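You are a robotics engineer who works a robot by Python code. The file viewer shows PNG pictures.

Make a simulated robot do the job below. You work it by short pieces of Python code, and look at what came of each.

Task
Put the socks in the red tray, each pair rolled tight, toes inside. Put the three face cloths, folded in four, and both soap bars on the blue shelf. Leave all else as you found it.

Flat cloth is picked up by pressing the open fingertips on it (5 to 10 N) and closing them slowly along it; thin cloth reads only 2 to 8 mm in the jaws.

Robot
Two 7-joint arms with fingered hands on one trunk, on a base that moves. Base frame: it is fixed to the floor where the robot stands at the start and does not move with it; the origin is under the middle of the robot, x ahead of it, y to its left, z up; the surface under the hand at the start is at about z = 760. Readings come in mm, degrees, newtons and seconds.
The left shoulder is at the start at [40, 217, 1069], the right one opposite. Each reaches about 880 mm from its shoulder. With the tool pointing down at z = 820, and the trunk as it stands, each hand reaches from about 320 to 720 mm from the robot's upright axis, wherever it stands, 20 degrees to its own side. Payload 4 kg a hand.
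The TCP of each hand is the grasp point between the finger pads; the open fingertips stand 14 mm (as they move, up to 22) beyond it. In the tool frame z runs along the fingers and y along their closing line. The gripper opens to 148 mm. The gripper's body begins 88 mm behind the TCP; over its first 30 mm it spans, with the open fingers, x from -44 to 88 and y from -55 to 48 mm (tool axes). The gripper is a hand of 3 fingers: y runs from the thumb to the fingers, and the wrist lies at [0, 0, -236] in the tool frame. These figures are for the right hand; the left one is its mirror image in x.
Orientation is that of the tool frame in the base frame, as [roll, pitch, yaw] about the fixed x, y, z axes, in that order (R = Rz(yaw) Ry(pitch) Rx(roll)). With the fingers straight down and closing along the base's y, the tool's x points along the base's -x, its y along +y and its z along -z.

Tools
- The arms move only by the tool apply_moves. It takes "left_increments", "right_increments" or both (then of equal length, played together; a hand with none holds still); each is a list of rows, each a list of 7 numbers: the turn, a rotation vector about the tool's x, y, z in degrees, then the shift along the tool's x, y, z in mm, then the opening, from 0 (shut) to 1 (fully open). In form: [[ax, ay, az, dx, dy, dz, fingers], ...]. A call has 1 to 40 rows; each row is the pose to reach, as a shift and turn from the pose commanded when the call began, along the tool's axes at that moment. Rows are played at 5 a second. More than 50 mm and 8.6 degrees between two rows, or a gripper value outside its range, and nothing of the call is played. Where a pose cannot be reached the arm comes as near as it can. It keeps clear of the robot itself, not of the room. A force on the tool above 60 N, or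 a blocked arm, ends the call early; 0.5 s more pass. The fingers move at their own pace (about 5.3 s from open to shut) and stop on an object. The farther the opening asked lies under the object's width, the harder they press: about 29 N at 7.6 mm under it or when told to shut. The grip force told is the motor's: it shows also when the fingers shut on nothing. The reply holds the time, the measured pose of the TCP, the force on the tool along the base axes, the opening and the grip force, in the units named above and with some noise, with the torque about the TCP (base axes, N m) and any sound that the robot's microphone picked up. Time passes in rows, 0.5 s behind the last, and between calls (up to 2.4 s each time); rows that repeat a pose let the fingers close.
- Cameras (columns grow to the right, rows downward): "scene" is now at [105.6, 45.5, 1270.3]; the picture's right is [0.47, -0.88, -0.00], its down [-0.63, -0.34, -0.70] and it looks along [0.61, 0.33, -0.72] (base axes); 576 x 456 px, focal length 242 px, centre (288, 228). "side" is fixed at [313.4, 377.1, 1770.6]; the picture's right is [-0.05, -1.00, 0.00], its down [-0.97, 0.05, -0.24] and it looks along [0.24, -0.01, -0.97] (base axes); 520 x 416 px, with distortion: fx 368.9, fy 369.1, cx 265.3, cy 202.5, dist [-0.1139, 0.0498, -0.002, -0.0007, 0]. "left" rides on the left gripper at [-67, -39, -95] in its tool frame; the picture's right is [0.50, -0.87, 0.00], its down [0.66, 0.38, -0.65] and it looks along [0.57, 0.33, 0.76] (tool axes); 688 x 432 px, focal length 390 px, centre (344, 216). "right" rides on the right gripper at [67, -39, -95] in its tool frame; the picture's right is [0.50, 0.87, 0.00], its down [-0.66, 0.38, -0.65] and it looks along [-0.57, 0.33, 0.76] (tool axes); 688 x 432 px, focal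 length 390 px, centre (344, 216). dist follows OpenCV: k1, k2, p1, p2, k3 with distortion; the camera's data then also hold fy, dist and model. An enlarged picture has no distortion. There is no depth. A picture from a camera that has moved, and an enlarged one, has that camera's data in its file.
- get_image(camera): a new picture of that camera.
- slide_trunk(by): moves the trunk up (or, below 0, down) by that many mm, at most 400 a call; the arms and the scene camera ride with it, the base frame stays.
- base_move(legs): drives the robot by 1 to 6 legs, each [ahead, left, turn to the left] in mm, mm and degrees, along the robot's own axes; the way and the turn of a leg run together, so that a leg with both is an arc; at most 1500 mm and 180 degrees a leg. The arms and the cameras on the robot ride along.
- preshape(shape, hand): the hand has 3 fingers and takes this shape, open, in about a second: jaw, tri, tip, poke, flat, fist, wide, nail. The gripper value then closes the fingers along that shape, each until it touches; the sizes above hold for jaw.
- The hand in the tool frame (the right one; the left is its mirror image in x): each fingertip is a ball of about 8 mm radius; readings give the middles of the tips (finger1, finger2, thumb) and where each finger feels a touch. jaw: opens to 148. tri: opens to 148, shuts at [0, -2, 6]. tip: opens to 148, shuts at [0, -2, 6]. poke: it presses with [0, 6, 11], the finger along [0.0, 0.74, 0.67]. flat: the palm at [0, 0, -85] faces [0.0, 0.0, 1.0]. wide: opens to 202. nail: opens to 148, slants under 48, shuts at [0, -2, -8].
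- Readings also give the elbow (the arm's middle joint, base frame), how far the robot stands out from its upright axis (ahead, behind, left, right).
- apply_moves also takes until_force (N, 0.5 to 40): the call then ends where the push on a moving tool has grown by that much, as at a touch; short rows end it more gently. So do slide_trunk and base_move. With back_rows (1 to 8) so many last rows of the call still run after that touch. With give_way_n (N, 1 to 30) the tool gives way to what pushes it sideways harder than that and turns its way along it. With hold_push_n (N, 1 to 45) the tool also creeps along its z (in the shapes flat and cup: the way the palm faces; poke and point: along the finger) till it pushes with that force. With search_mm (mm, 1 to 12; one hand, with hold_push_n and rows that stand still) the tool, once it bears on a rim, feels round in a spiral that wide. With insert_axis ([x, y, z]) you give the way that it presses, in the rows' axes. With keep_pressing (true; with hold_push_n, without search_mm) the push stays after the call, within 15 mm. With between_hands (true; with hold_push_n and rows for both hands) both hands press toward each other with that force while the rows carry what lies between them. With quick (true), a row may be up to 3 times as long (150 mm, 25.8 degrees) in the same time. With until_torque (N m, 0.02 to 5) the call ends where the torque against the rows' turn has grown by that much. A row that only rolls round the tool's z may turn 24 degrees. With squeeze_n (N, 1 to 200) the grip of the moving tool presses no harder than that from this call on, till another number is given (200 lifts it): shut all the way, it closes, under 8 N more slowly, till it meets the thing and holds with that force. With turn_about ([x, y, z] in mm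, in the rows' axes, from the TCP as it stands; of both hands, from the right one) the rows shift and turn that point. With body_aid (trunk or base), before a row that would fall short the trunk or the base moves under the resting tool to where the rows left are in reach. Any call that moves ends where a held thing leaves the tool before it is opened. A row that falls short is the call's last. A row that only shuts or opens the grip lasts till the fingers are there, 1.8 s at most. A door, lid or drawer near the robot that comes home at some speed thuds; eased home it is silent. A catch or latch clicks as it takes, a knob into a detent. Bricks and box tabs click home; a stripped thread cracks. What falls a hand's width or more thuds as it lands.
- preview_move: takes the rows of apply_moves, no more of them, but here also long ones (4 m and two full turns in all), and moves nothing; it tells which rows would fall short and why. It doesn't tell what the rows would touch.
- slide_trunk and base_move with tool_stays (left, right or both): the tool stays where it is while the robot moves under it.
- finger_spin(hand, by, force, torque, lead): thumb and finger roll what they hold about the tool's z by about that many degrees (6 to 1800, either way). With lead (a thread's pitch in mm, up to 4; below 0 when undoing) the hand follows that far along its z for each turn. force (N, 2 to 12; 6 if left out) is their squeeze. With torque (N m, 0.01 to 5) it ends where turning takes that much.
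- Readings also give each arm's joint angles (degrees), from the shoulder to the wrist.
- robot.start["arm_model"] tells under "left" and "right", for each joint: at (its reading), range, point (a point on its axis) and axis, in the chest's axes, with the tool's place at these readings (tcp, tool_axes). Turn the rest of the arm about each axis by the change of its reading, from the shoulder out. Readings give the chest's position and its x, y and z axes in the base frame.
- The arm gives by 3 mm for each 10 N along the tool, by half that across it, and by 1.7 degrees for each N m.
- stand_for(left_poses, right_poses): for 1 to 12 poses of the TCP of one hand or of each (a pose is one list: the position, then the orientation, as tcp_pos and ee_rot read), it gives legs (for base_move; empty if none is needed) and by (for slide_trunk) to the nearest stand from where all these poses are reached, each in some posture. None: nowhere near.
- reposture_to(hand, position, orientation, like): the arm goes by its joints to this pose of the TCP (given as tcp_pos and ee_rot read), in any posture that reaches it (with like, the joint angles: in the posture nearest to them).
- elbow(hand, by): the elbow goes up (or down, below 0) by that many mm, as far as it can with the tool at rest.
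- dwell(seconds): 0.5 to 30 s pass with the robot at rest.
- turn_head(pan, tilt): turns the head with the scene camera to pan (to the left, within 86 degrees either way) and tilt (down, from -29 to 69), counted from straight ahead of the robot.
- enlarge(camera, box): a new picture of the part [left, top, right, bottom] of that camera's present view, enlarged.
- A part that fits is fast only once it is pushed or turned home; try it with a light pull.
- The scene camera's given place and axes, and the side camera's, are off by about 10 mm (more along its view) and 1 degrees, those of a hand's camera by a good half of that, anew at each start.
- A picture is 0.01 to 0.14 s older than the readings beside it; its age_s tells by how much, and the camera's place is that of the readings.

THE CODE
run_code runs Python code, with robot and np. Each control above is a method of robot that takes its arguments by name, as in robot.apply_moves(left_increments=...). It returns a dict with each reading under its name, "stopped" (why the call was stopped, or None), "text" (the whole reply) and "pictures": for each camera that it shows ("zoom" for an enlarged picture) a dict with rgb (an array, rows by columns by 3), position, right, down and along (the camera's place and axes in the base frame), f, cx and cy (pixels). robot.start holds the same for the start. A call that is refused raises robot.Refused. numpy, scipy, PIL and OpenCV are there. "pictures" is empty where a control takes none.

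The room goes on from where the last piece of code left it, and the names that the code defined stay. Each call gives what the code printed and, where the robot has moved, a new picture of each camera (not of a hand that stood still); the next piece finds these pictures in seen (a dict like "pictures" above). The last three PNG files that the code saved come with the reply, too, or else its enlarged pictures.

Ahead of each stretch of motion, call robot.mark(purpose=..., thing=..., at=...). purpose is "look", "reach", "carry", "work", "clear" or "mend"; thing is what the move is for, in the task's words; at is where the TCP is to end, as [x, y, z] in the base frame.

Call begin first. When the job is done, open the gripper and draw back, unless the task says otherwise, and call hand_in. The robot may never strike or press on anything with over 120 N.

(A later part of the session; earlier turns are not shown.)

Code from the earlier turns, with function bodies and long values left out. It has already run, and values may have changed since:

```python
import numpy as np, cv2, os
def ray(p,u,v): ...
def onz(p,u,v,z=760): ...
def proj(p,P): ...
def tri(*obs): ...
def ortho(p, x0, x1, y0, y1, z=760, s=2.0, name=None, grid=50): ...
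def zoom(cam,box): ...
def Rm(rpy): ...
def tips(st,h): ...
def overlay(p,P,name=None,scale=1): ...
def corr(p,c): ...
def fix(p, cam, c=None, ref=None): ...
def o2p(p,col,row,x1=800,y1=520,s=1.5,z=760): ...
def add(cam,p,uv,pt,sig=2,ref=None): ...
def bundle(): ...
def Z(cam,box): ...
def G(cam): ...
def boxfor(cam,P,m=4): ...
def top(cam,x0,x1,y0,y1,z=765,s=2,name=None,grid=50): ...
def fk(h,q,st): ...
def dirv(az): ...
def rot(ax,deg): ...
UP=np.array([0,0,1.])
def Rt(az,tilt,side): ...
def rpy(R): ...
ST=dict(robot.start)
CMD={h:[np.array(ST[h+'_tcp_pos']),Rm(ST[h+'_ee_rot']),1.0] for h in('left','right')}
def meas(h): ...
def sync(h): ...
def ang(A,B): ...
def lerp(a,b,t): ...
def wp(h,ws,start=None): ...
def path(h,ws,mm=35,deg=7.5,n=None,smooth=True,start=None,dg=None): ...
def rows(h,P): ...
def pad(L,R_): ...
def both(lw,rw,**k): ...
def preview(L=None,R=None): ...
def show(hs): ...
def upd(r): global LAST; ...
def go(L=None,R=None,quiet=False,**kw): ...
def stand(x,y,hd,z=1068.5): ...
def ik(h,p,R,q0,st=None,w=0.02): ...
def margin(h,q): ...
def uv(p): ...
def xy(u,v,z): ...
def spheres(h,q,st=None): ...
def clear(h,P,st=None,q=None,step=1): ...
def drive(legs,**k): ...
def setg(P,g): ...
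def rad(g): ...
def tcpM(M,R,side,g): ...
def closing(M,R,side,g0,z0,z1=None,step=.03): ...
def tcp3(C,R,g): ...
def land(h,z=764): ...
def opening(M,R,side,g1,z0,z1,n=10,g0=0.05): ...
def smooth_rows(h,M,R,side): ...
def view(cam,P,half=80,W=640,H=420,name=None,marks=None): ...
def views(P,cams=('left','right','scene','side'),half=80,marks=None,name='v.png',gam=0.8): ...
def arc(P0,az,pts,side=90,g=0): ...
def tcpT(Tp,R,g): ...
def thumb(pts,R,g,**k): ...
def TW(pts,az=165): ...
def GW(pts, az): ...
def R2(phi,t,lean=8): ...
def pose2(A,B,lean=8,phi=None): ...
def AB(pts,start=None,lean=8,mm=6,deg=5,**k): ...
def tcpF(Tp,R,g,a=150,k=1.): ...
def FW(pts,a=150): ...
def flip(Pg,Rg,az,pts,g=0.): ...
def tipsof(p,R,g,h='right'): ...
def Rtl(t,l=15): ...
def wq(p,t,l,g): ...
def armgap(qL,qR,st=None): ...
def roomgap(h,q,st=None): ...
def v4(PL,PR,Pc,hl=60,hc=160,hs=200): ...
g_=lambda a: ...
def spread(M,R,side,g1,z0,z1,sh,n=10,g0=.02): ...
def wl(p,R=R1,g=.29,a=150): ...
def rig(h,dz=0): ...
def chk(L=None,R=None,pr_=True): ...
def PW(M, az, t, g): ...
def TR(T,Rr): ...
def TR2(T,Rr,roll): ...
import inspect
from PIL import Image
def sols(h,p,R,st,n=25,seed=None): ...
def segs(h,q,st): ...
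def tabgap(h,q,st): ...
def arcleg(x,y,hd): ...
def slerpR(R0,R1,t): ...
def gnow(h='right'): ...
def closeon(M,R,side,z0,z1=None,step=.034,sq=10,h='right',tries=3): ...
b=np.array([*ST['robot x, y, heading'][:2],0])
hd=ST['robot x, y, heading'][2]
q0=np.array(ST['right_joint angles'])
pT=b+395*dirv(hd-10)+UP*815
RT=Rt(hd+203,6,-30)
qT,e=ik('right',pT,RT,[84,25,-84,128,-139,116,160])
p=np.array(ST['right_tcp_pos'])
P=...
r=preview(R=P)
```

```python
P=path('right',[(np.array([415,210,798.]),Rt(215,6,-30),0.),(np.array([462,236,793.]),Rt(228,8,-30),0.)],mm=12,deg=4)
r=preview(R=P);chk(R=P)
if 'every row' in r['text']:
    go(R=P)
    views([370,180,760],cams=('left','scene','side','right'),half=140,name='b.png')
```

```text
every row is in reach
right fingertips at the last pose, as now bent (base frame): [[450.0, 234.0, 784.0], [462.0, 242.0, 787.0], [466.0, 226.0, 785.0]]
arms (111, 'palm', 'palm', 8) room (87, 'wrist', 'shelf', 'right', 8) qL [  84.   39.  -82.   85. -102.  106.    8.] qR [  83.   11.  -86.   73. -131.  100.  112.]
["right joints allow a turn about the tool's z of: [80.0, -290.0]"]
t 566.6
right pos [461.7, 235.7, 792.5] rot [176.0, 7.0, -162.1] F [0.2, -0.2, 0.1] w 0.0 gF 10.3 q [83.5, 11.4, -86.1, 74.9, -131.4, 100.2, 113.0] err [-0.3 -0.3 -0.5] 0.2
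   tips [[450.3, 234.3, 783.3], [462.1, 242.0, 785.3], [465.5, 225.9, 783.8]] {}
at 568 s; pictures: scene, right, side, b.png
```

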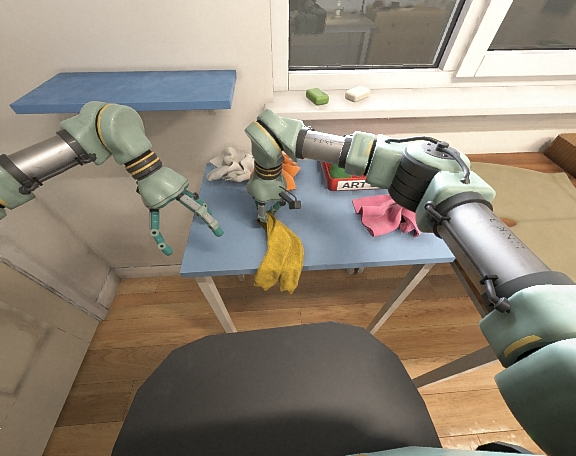

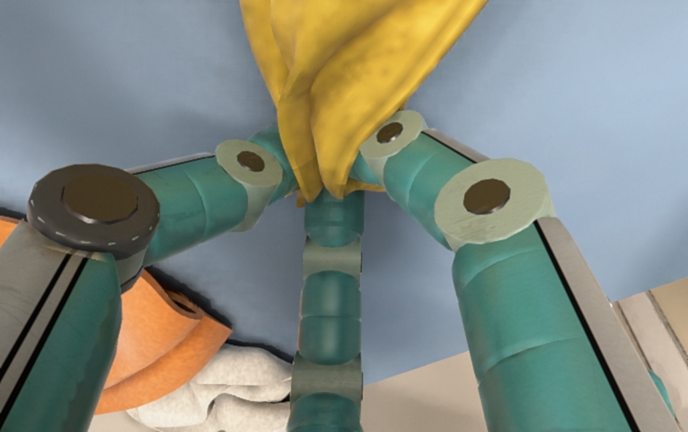

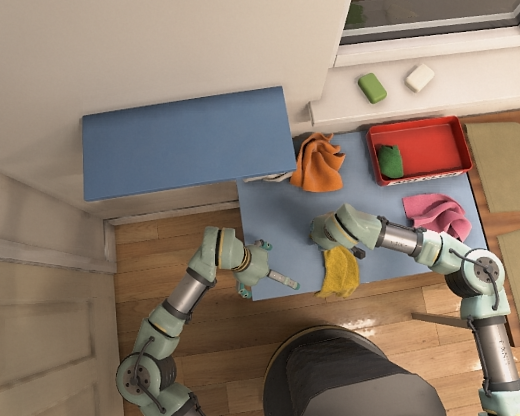

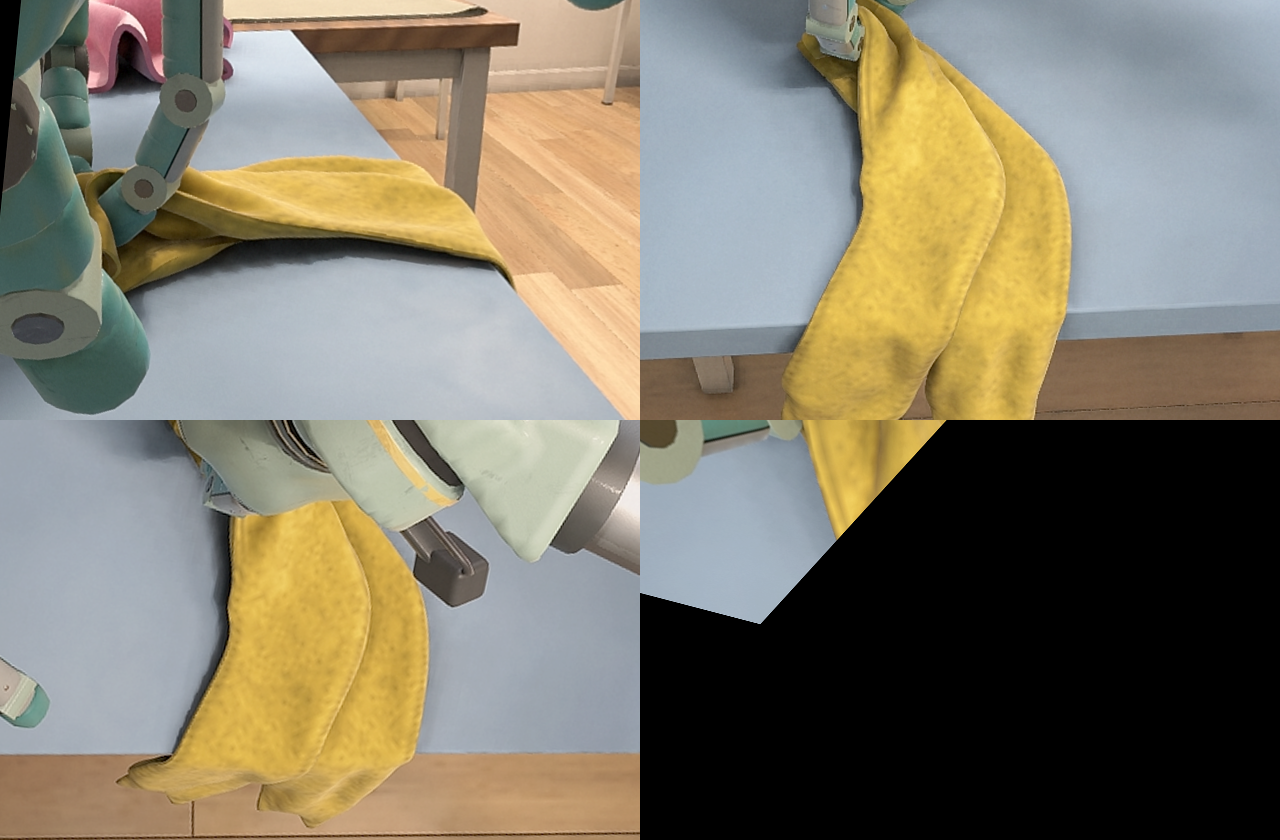

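```python
RR=Rt(228,8,-30)
P=path('right',[(np.array([503,262,790.]),RR,0.)],mm=10,deg=4)
P+=path('right',[(np.array([509,268,790.]),RR,.15),(np.array([513,272,800.]),RR,.4),(np.array([500,235,850.]),RR,.45)],mm=20,dg=.036,start=P[-1])
r=preview(R=P);chk(R=P)
if 'every row' in r['text']:
    go(R=P)
    views([410,215,765],cams=('left','scene','side','right'),half=170,name='b.png')
```

```text
every row is in reach
right fingertips at the last pose, as now bent (base frame): [[488.0, 233.0, 841.0], [500.0, 241.0, 843.0], [504.0, 225.0, 842.0]]
arms (105, 'palm', 'wrist', 7) room (27, 'wrist', 'shelf', 'right', 12) qL [  84.   39.  -82.   85. -102.  106.    8.] qR [  90.    7.  -86.   61. -127.  104.  101.]
["right joints allow a turn about the tool's z of: [80.0, -280.0]"]
t 571.8
right pos [499.6, 234.6, 849.5] rot [176.0, 7.0, -162.3] F [0.4, 0.4, 0.2] w 66.1 gF 0.0 q [89.9, 8.4, -85.9, 63.1, -126.6, 103.4, 102.9] err [-0.4 -0.4 -0.5] 0.1
   tips [[460.7, 243.8, 840.8], [527.4, 264.2, 848.5], [512.7, 196.7, 840.7]] {}
at 572 s; pictures: scene, right, side, b.png
```

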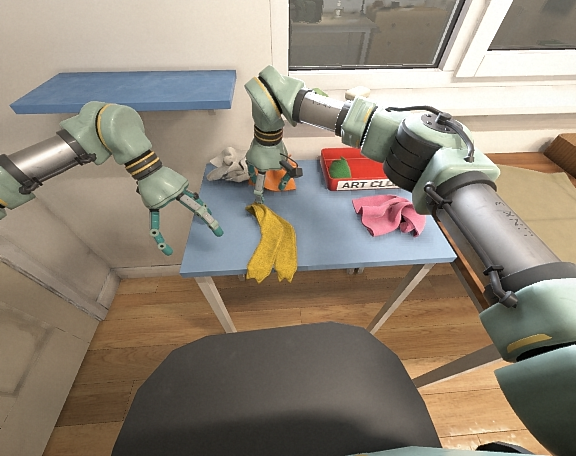

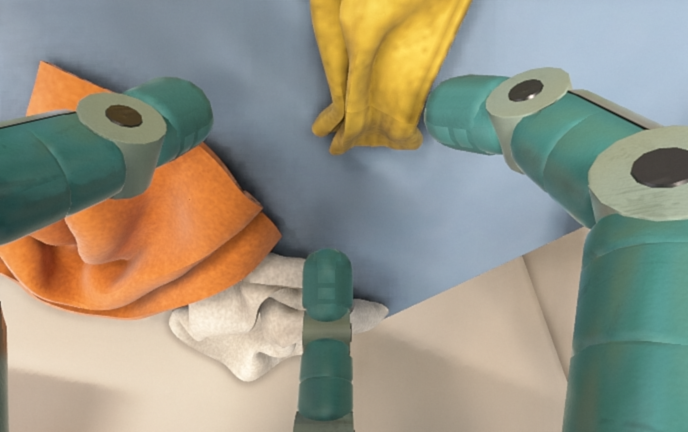

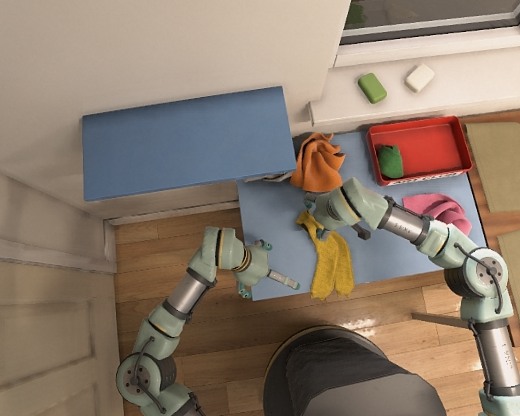

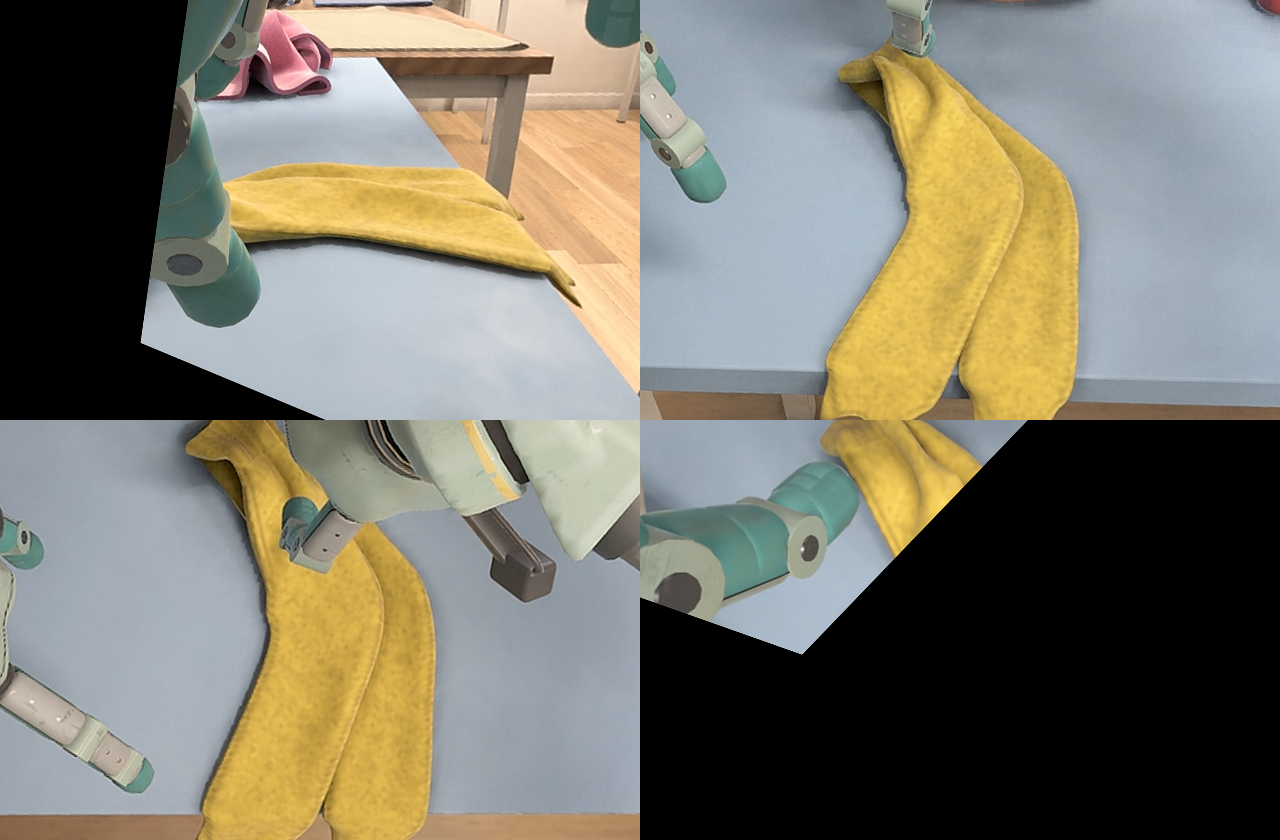

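```python
im1,p=top('side',260,580,110,370,z=766,s=2.5,grid=20)
im2,p=top('scene',260,580,110,370,z=766,s=2.5,grid=20)
Image.fromarray(np.hstack([g_(im1),g_(im2)])).save('a.png')
views([510,285,775],cams=('right','scene'),half=70,name='b.png')
```

```text
at 572 s; pictures: a.png, b.png
```

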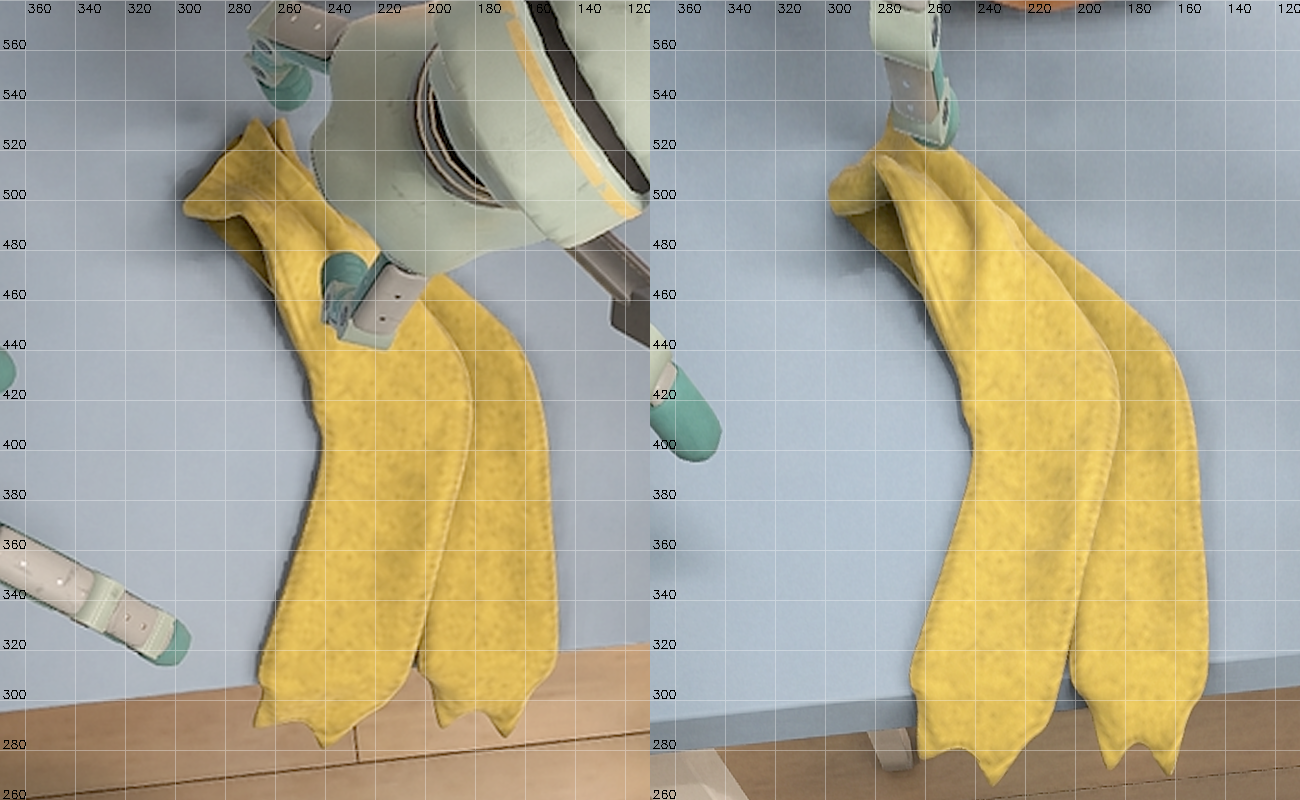

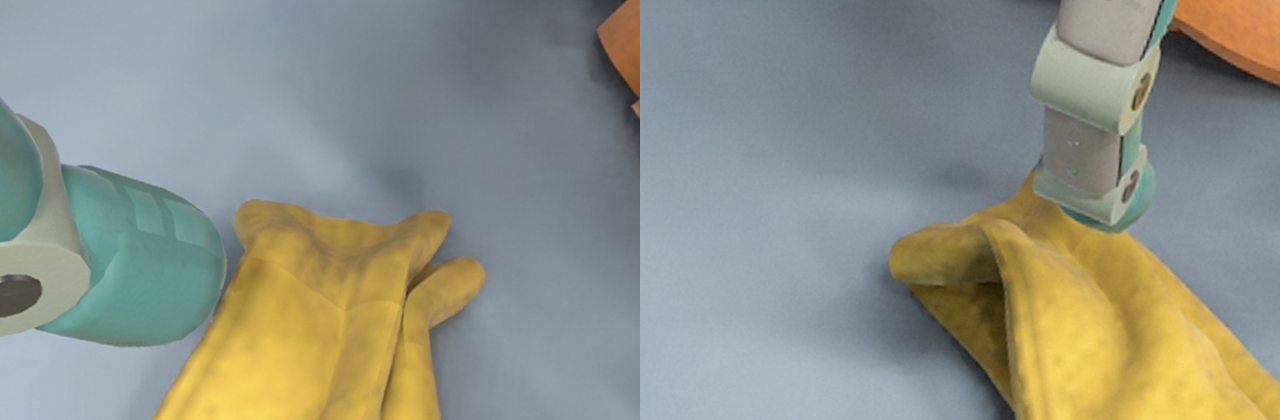

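```python
def LP(M,az,t,g): 
    R=Rt(az,t,210);return (tcpM(M,R,210,g),R,g)
lw=[LP([366,300,800],76,26,.55),LP([364,270,778],76,26,.44),LP([364,268,770],76,26,.44)]
RS=Rt(172,35,150)
rw=[(np.array([440,130,860.]),slerpR(CMD['right'][1],RS,.45),.45),(np.array([330,70,850.]),RS,.45)]
B=both(lw,rw,mm=25,deg=7.5,dg=.036)
r=preview(**B);chk(**B);print(len(B['L']))
P2=path('left',[LP([360,216,770],95,26,.44)],mm=6,deg=3,start=B['L'][-1])
chk(L=B['L']+P2,R=B['R'])
print(tipsof(*B['L'][-1],'left').round(),tipsof(*P2[-1],'left').round())
```

```text
every row is in reach
left fingertips at the last pose, as now bent (base frame): [[305.0, 299.0, 763.0], [344.0, 185.0, 812.0], [431.0, 267.0, 763.0]]
right fingertips at the last pose, as now bent (base frame): [[345.0, 32.0, 856.0], [300.0, 73.0, 822.0], [355.0, 101.0, 857.0]]
arms (114, 'palm', 'palm', 10) room (53, 'cam', 'table', 'left', 17) qL [  75.   27.  -79.   91. -111.   93.   40.] qR [ 114.   23. -124.  141. -152.  100.   48.]
18
arms (96, 'palm', 'palm', 26) room (53, 'cam', 'table', 'left', 17) qL [  71.   23.  -76.   98. -122.   88.   71.] qR [ 114.   23. -124.  141. -152.  100.   48.]
[[330. 276. 770.]
 [351. 215. 797.]
 [398. 260. 770.]] [[325. 213. 770.]
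 [365. 162. 797.]
 [395. 219. 770.]]
at 572 s; pictures: scene, side
```

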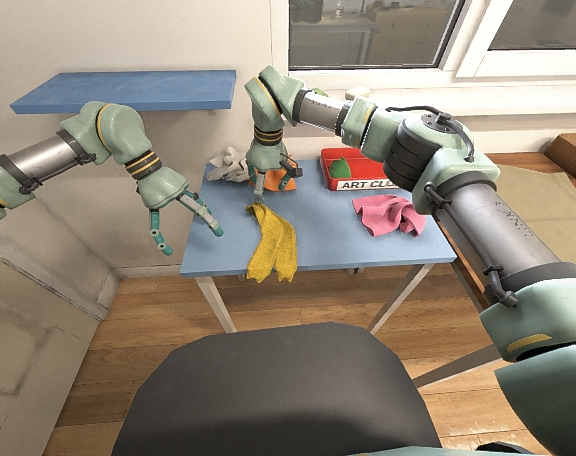

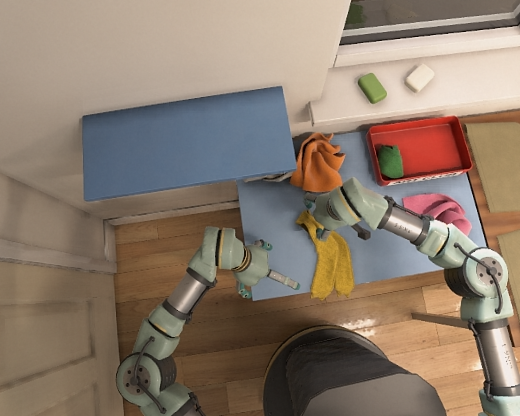

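```python
robot.mark(purpose='mend',thing='upper yellow sock, pushed square onto the lower',at=P2[-1][0].round().tolist())
go(**B,quiet=True);show(['left'])
go(L=P2[:6])
im1,p=top('scene',260,560,110,330,z=766,s=2.5,grid=20)
Image.fromarray(g_(im1)).save('a.png')
views([360,205,765],cams=('left','right'),half=100,name='b.png')
```

```text
left pos [360.4, 252.0, 784.9] rot [166.4, -22.2, -71.4] F [-0.3, 0.3, 2.3] w 64.1 gF 0.1 q [75.3, 27.0, -79.4, 91.4, -110.8, 92.3, 40.9] err [ 0.2 -0.9  0.6] 0.2
   tips [[330.7, 275.0, 771.1], [351.6, 214.8, 797.8], [397.7, 258.5, 770.8]] {'left_touch': [None, None, [-5.3, -44.4, 14.9]]}
['left_touch: [[-37.1, 16.2, 15.5], -, -]', "left joints allow a turn about the tool's z of: [240.0, -140.0]"]
t 578.4
left pos [361.4, 217.0, 784.3] rot [166.2, -22.2, -58.6] F [-1.1, 1.0, 0.6] w 65.5 gF 0.0 q [72.9, 24.8, -77.3, 96.5, -117.7, 88.9, 62.0] err [ 0.4 -0.9  0. ] 0.1
   tips [[327.3, 232.9, 770.6], [361.0, 178.8, 797.2], [396.3, 231.5, 770.1]] {'left_touch': [[-37.1, 16.2, 15.5], None, None]}
at 578 s; pictures: scene, right, left, side, a.png, b.png
```

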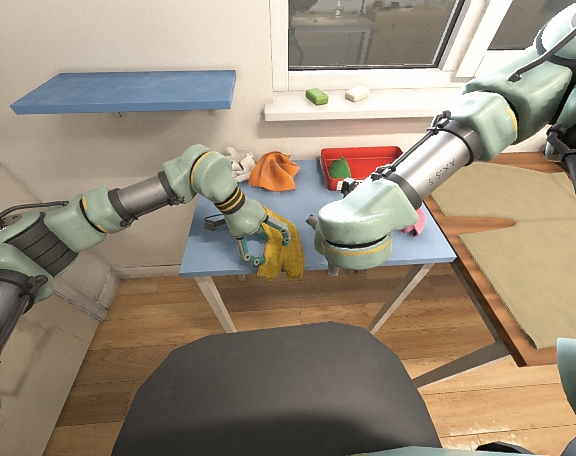

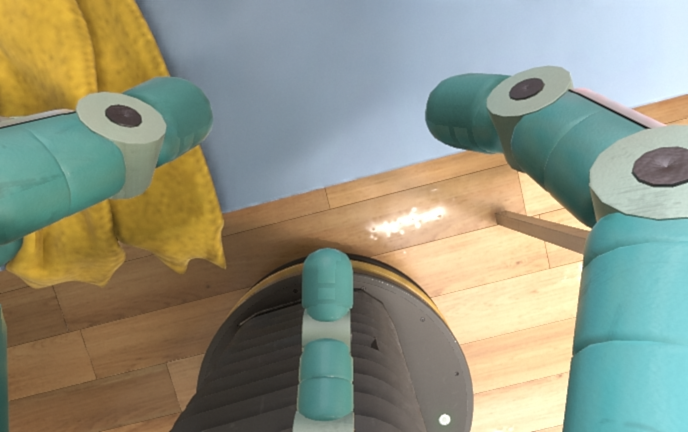

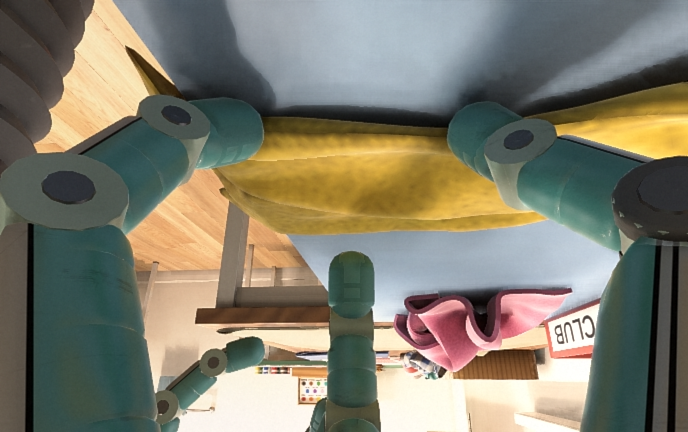

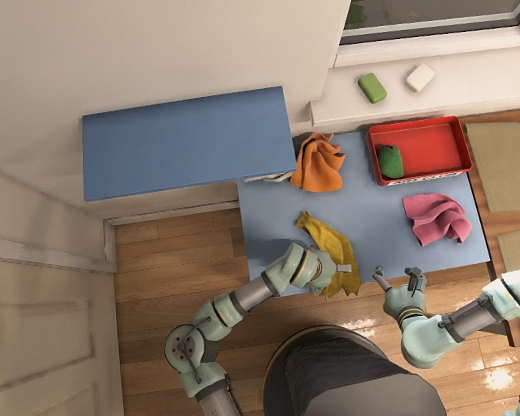

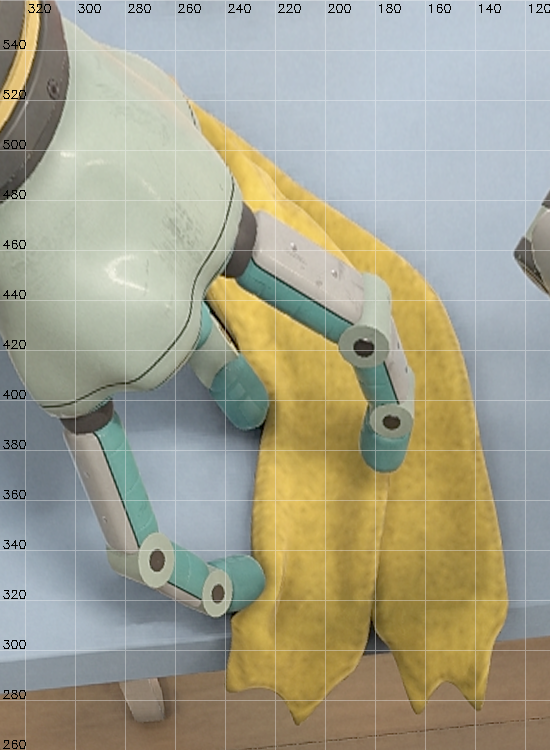

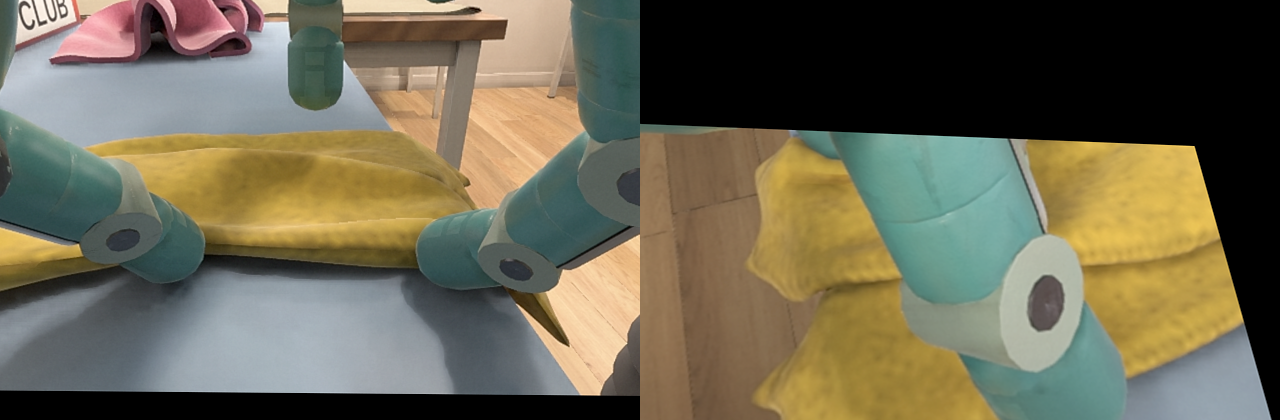

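```python
import linecache
ks=[k for k in linecache.cache if not k.endswith('.py') or 'cell' in k or 'piece' in k]
print(len(ks),ks[:3],ks[-3:])
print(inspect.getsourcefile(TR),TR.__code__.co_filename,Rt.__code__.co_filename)
```

```text
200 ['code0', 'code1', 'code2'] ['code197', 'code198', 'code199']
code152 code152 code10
at 578 s; pictures: none, as the robot has not moved
```

```python
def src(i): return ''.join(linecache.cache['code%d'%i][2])
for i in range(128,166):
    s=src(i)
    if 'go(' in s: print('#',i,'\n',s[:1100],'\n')
```

```text
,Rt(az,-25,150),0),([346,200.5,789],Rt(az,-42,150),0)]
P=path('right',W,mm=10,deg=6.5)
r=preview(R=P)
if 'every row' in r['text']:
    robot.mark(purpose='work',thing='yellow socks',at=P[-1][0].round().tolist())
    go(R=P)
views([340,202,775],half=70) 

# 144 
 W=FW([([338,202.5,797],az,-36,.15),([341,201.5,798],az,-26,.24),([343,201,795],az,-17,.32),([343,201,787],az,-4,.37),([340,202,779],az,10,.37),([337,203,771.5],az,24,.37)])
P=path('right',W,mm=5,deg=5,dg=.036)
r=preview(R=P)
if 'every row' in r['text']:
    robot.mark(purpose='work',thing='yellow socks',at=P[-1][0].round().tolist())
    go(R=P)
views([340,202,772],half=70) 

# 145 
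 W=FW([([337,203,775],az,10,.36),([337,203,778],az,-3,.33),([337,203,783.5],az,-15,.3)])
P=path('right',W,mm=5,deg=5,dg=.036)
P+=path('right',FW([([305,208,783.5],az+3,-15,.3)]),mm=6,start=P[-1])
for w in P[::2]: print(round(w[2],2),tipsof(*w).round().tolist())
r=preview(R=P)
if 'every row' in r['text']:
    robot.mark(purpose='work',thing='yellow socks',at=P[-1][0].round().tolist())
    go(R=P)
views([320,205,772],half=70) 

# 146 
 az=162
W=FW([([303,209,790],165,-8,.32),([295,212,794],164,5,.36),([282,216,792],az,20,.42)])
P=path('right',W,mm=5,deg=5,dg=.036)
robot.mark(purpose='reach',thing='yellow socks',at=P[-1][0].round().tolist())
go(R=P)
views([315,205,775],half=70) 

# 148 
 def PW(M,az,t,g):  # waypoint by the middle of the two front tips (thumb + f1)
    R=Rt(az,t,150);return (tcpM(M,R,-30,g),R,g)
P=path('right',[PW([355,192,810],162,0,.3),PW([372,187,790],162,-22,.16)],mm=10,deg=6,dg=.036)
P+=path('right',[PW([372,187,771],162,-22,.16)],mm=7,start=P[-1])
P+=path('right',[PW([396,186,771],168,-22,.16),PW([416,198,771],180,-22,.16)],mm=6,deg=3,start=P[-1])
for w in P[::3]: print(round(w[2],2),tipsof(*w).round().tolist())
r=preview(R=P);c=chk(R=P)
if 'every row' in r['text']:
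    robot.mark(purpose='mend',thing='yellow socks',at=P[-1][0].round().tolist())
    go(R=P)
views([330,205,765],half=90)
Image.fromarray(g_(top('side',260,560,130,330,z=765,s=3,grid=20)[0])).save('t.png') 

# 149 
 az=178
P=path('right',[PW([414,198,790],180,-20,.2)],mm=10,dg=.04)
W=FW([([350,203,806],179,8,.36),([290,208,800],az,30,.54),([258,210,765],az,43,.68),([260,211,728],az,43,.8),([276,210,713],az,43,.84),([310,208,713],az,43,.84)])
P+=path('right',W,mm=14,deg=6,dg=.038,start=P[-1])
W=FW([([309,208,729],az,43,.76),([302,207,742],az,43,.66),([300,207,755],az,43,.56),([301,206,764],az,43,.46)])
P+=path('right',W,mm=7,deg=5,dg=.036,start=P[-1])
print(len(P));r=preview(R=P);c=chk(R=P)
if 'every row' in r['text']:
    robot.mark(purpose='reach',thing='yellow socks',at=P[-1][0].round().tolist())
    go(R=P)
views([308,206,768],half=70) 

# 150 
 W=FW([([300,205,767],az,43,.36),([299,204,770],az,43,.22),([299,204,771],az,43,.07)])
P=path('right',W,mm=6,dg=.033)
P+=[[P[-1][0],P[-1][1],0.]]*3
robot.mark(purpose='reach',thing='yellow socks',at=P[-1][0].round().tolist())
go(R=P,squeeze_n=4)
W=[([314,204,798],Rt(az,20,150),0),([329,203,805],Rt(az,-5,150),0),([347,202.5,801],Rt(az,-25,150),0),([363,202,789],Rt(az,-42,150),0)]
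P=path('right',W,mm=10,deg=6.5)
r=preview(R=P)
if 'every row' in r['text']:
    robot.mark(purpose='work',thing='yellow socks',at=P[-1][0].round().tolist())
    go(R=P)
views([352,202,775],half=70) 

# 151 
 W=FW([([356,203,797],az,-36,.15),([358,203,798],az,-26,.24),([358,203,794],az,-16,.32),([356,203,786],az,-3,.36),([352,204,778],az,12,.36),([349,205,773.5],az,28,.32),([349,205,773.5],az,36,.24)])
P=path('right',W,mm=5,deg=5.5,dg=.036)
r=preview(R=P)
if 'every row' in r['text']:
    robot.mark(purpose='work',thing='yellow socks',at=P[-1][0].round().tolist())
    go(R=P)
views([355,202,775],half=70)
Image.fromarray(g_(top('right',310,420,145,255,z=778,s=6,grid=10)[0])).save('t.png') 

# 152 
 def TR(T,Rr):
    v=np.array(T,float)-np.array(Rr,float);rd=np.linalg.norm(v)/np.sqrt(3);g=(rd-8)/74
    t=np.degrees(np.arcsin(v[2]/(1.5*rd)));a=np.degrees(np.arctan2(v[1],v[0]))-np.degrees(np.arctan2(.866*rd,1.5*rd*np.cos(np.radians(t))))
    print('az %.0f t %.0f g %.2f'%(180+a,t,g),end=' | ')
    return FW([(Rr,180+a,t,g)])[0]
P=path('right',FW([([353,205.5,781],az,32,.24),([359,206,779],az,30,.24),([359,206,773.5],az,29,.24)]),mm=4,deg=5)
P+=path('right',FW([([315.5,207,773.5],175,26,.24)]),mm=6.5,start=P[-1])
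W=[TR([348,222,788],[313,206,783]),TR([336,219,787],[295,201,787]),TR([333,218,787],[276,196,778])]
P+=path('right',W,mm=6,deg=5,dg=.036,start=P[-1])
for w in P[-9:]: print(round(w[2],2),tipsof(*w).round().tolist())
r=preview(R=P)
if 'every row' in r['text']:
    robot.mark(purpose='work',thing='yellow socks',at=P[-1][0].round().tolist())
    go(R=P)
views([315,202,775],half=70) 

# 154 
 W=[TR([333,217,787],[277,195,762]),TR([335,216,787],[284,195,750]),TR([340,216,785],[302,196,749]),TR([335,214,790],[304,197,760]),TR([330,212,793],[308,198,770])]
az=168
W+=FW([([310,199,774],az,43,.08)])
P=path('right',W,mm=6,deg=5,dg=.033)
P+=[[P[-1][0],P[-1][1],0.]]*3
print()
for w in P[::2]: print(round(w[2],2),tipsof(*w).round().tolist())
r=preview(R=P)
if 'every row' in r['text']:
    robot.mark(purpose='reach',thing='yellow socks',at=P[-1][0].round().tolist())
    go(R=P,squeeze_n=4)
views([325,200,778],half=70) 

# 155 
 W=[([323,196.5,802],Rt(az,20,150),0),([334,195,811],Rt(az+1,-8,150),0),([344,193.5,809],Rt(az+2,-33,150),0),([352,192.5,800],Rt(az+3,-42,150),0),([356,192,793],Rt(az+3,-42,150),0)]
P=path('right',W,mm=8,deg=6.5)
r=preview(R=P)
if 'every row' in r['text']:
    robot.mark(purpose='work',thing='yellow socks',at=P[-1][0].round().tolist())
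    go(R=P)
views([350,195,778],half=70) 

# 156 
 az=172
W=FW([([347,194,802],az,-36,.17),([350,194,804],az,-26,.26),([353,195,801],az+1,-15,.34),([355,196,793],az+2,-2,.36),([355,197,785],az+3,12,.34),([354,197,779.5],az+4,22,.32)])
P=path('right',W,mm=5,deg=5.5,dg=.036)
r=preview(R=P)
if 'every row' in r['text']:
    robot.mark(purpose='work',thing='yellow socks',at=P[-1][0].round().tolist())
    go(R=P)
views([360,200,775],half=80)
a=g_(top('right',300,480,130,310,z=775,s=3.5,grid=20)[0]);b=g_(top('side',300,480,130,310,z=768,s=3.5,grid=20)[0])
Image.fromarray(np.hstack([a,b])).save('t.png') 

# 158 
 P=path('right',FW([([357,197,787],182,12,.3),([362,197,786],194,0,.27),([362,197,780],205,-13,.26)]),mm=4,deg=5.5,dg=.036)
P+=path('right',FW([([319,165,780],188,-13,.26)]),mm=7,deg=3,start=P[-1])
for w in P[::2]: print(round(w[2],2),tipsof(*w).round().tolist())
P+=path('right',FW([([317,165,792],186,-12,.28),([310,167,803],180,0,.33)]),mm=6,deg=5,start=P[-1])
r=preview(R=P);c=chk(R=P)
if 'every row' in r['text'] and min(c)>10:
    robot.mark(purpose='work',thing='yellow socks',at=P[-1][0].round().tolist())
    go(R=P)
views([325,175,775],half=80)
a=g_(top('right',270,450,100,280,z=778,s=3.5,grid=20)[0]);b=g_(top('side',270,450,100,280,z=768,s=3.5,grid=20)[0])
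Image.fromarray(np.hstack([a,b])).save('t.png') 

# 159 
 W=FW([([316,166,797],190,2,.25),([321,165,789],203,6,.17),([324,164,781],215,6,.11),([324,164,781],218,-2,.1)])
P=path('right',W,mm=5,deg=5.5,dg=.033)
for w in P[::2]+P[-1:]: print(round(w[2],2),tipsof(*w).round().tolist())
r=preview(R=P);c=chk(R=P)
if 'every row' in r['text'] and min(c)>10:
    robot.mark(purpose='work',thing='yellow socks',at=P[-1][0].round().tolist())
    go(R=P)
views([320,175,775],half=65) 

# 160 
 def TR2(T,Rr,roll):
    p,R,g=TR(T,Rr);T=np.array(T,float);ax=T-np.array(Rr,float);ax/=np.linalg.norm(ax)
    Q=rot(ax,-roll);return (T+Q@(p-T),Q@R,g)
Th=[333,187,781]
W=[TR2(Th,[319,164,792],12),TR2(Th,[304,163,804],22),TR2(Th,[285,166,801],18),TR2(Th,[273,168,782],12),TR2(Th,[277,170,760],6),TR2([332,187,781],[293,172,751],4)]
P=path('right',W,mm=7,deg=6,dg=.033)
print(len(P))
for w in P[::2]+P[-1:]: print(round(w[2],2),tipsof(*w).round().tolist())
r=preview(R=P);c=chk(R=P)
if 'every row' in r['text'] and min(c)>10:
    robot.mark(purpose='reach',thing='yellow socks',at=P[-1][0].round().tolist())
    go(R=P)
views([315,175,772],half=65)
at 578 s; pictures: none, as the robot has not moved
```

```python
lw=[LP([362,250,778],85,26,.44),LP([370,345,830],72,28,.5)]
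PL=path('left',lw,mm=16,dg=.036)
az=172
PR=path('right',FW([([275,130,815],az,40,.5)]),mm=14,deg=5,dg=.036)
r=preview(L=PL,R=PR);c=chk(L=PL,R=PR)
if 'every row' in r['text'] and min(c)>10:
    robot.mark(purpose='mend',thing='upper yellow sock toe',at=[300,205,775])
    go(L=PL,R=PR,quiet=True)
im1,p=top('side',260,560,100,330,z=766,s=2.5,grid=20)
im2,p=top('right',260,560,100,330,z=766,s=2.5,grid=20)
Image.fromarray(np.hstack([g_(im1),g_(im2)])).save('a.png')
views([315,190,760],cams=('left','right'),half=90,name='b.png')
```

```text
every row is in reach
left fingertips at the last pose, as now bent (base frame): [[336.0, 354.0, 831.0], [353.0, 292.0, 860.0], [402.0, 332.0, 831.0]]
right fingertips at the last pose, as now bent (base frame): [[320.0, 87.0, 857.0], [278.0, 129.0, 818.0], [329.0, 157.0, 857.0]]
arms (118, 'palm', 'palm', 0) room (60, 'cam', 'table', 'left', 0) qL [  82.   35.  -79.   87. -103.  101.   23.] qR [ 112.    8. -121.  140. -154.  110.   56.]
at 581 s; pictures: scene, right, left, side, a.png, b.png
```

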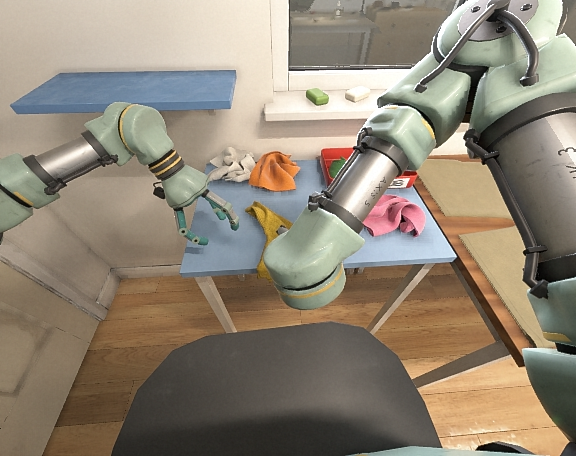

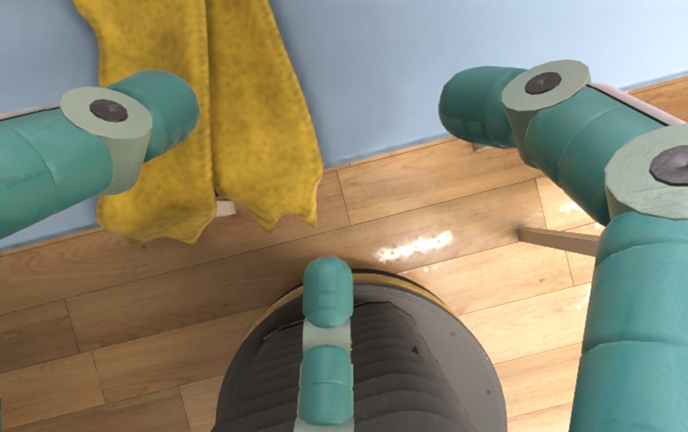

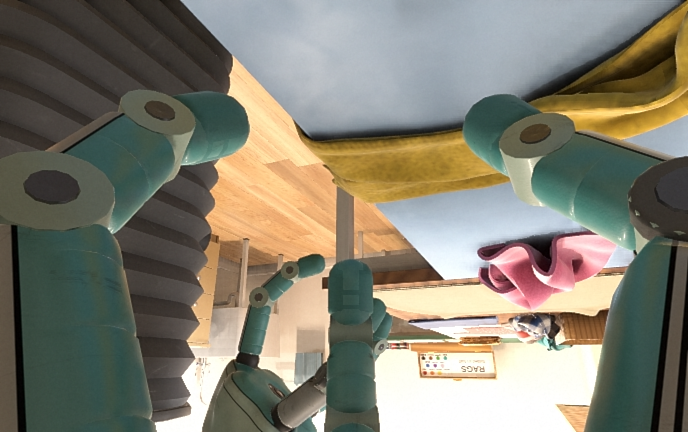

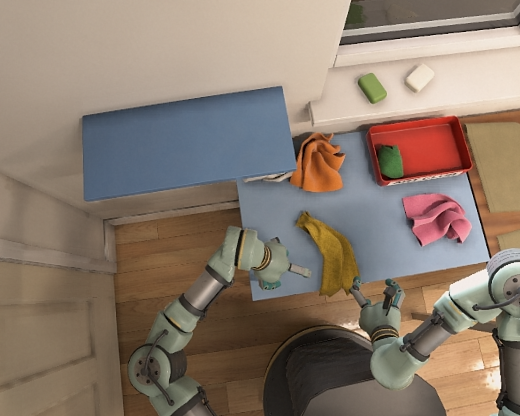

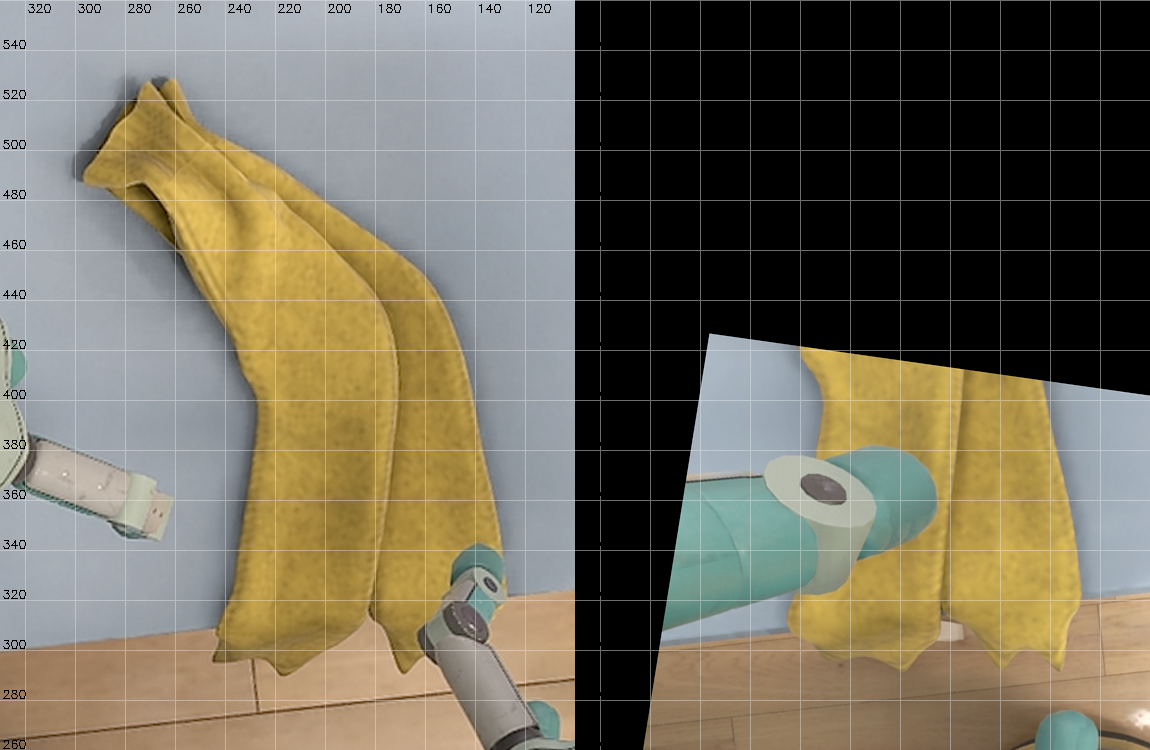

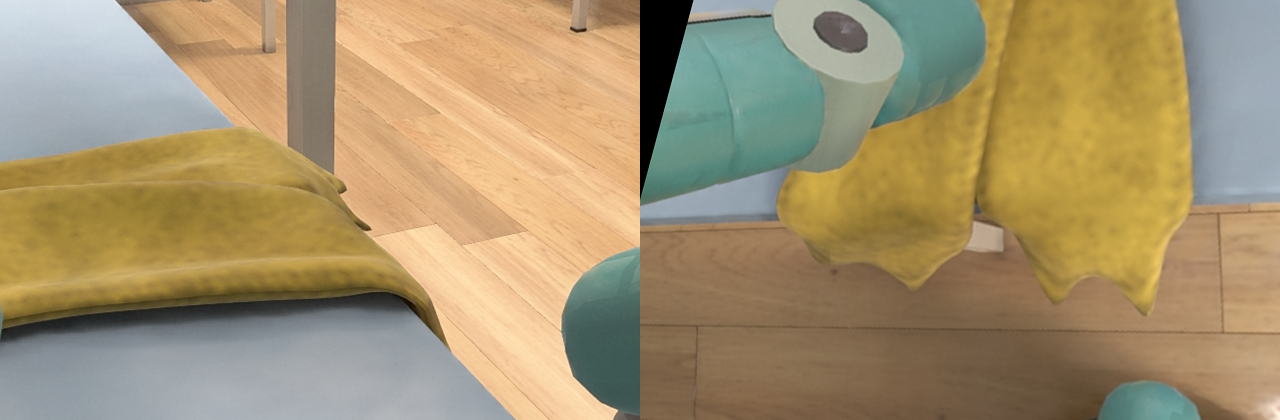

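```python
az=165
W=FW([([262,200,790],az+3,43,.6),([260,222,760],az,43,.7),([262,223,728],az,43,.8),([276,223,714],az,43,.84),([308,222,714],az,43,.84)])
P=path('right',W,mm=14,deg=6,dg=.038)
W=FW([([307,222,729],az,43,.76),([301,221,742],az,43,.66),([300,221,755],az,43,.56),([301,220,764],az,43,.46)])
P+=path('right',W,mm=7,deg=5,dg=.036,start=P[-1])
print(len(P));r=preview(R=P);c=chk(R=P)
if 'every row' in r['text'] and min(c)>10:
    robot.mark(purpose='mend',thing='upper yellow sock toe',at=P[-1][0].round().tolist())
    go(R=P)
views([306,218,768],cams=('left','right'),half=70)
```

```text
25
every row is in reach
right fingertips at the last pose, as now bent (base frame): [[336.0, 170.0, 808.0], [298.0, 219.0, 762.0], [356.0, 245.0, 808.0]]
arms (82, 'palm', 'wrist2', 13) room (40, 'palm', 'table', 'right', 13) qL [  82.   35.  -79.   88. -103.  101.   24.] qR [ 103.   -7. -122.  117. -153.  112.   56.]
["right joints allow a turn about the tool's z of: [120.0, -120.0]"]
t 587.2
right pos [326.3, 212.3, 797.0] rot [-155.0, -36.1, -53.1] F [1.3, 0.2, -1.4] w 68.7 gF 0.2 q [103.6, -7.1, -122.3, 118.9, -152.9, 112.1, 57.3] err [-0.4 -0.8 -0.1] 0.2
   tips [[335.1, 173.1, 807.3], [300.6, 220.0, 764.4], [354.3, 242.2, 807.6]] {}
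at 587 s; pictures: scene, right, side, v.png
```

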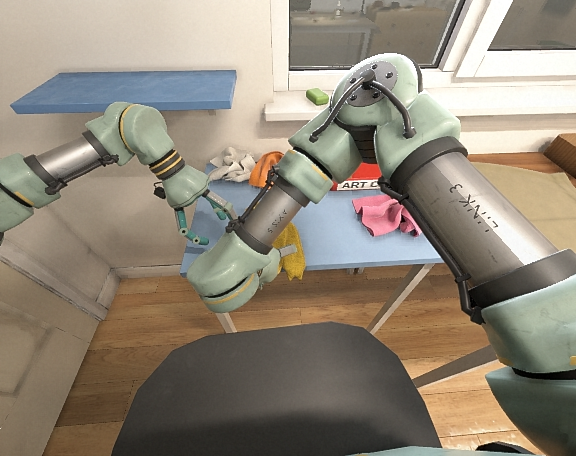

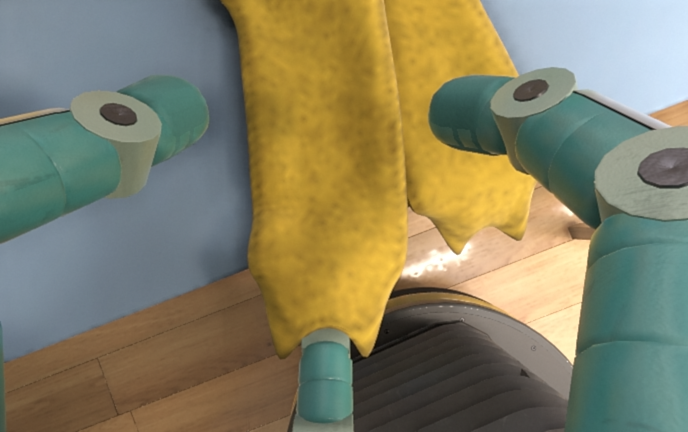

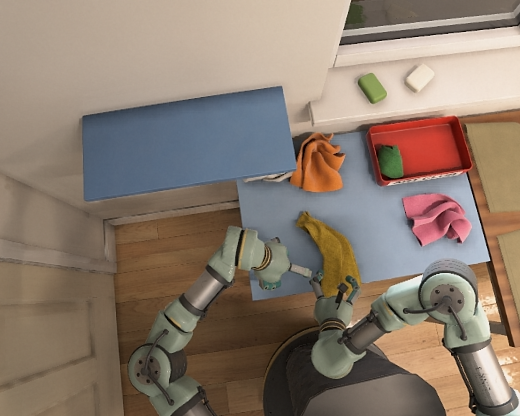

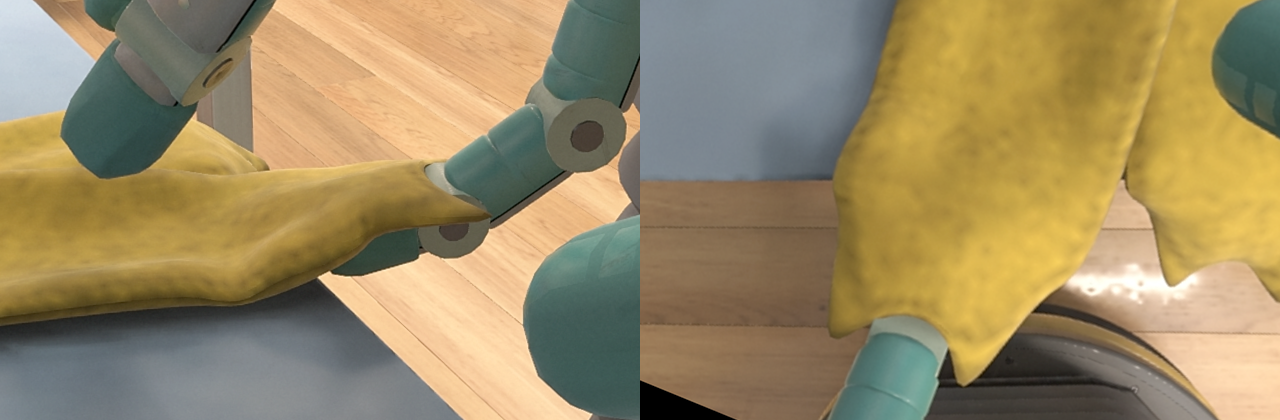

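```python
W=FW([([301,220,767],az,43,.36),([300,219,770],az,43,.22),([300,219,771],az,43,.07)])
P=path('right',W,mm=6,dg=.033)
P+=[[P[-1][0],P[-1][1],0.]]*3
r=go(R=P,squeeze_n=4,quiet=True);show(['right'])
W=[([304,212,800],Rt(167,40,150),0),([303,180,808],Rt(173,38,150),0),([306,152,800],Rt(179,40,150),0),([308,149,786],Rt(180,43,150),0)]
P=path('right',W,mm=10,deg=5)
r=preview(R=P)
if 'every row' in r['text']:
    go(R=P)
im1,p=top('side',260,560,100,330,z=766,s=2.5,grid=20)
im2,p=top('right',260,560,100,330,z=766,s=2.5,grid=20)
Image.fromarray(np.hstack([g_(im1),g_(im2)])).save('a.png')
views([330,160,770],cams=('left','right'),half=90,name='b.png')
```

```text
right pos [304.8, 216.7, 784.1] rot [-155.0, -36.1, -53.1] F [1.0, 0.3, -0.7] w 10.7 gF 4.5 q [101.9, -10.1, -123.0, 119.8, -153.9, 114.2, 60.3] err [-0.6 -0.9 -0.3] 0.2
   tips [[308.7, 206.4, 785.3], [300.6, 217.4, 774.7], [314.5, 223.0, 783.7]] {}
every row is in reach
right fingertips at the last pose, as now bent (base frame): [[314.0, 139.0, 787.0], [303.0, 148.0, 777.0], [314.0, 157.0, 786.0]]
["right joints allow a turn about the tool's z of: [100.0, -260.0]"]
t 593.8
right pos [307.0, 148.1, 785.6] rot [-154.8, -35.9, -38.5] F [0.9, 0.6, -0.2] w 11.0 gF 3.7 q [111.4, -5.8, -139.2, 138.3, -164.4, 98.1, 74.5] err [-1.  -0.9 -0.4] 0.4
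   tips [[313.4, 139.2, 786.7], [302.7, 147.8, 776.2], [313.6, 156.7, 785.9]] {}
at 594 s; pictures: scene, right, side, a.png, b.png
```

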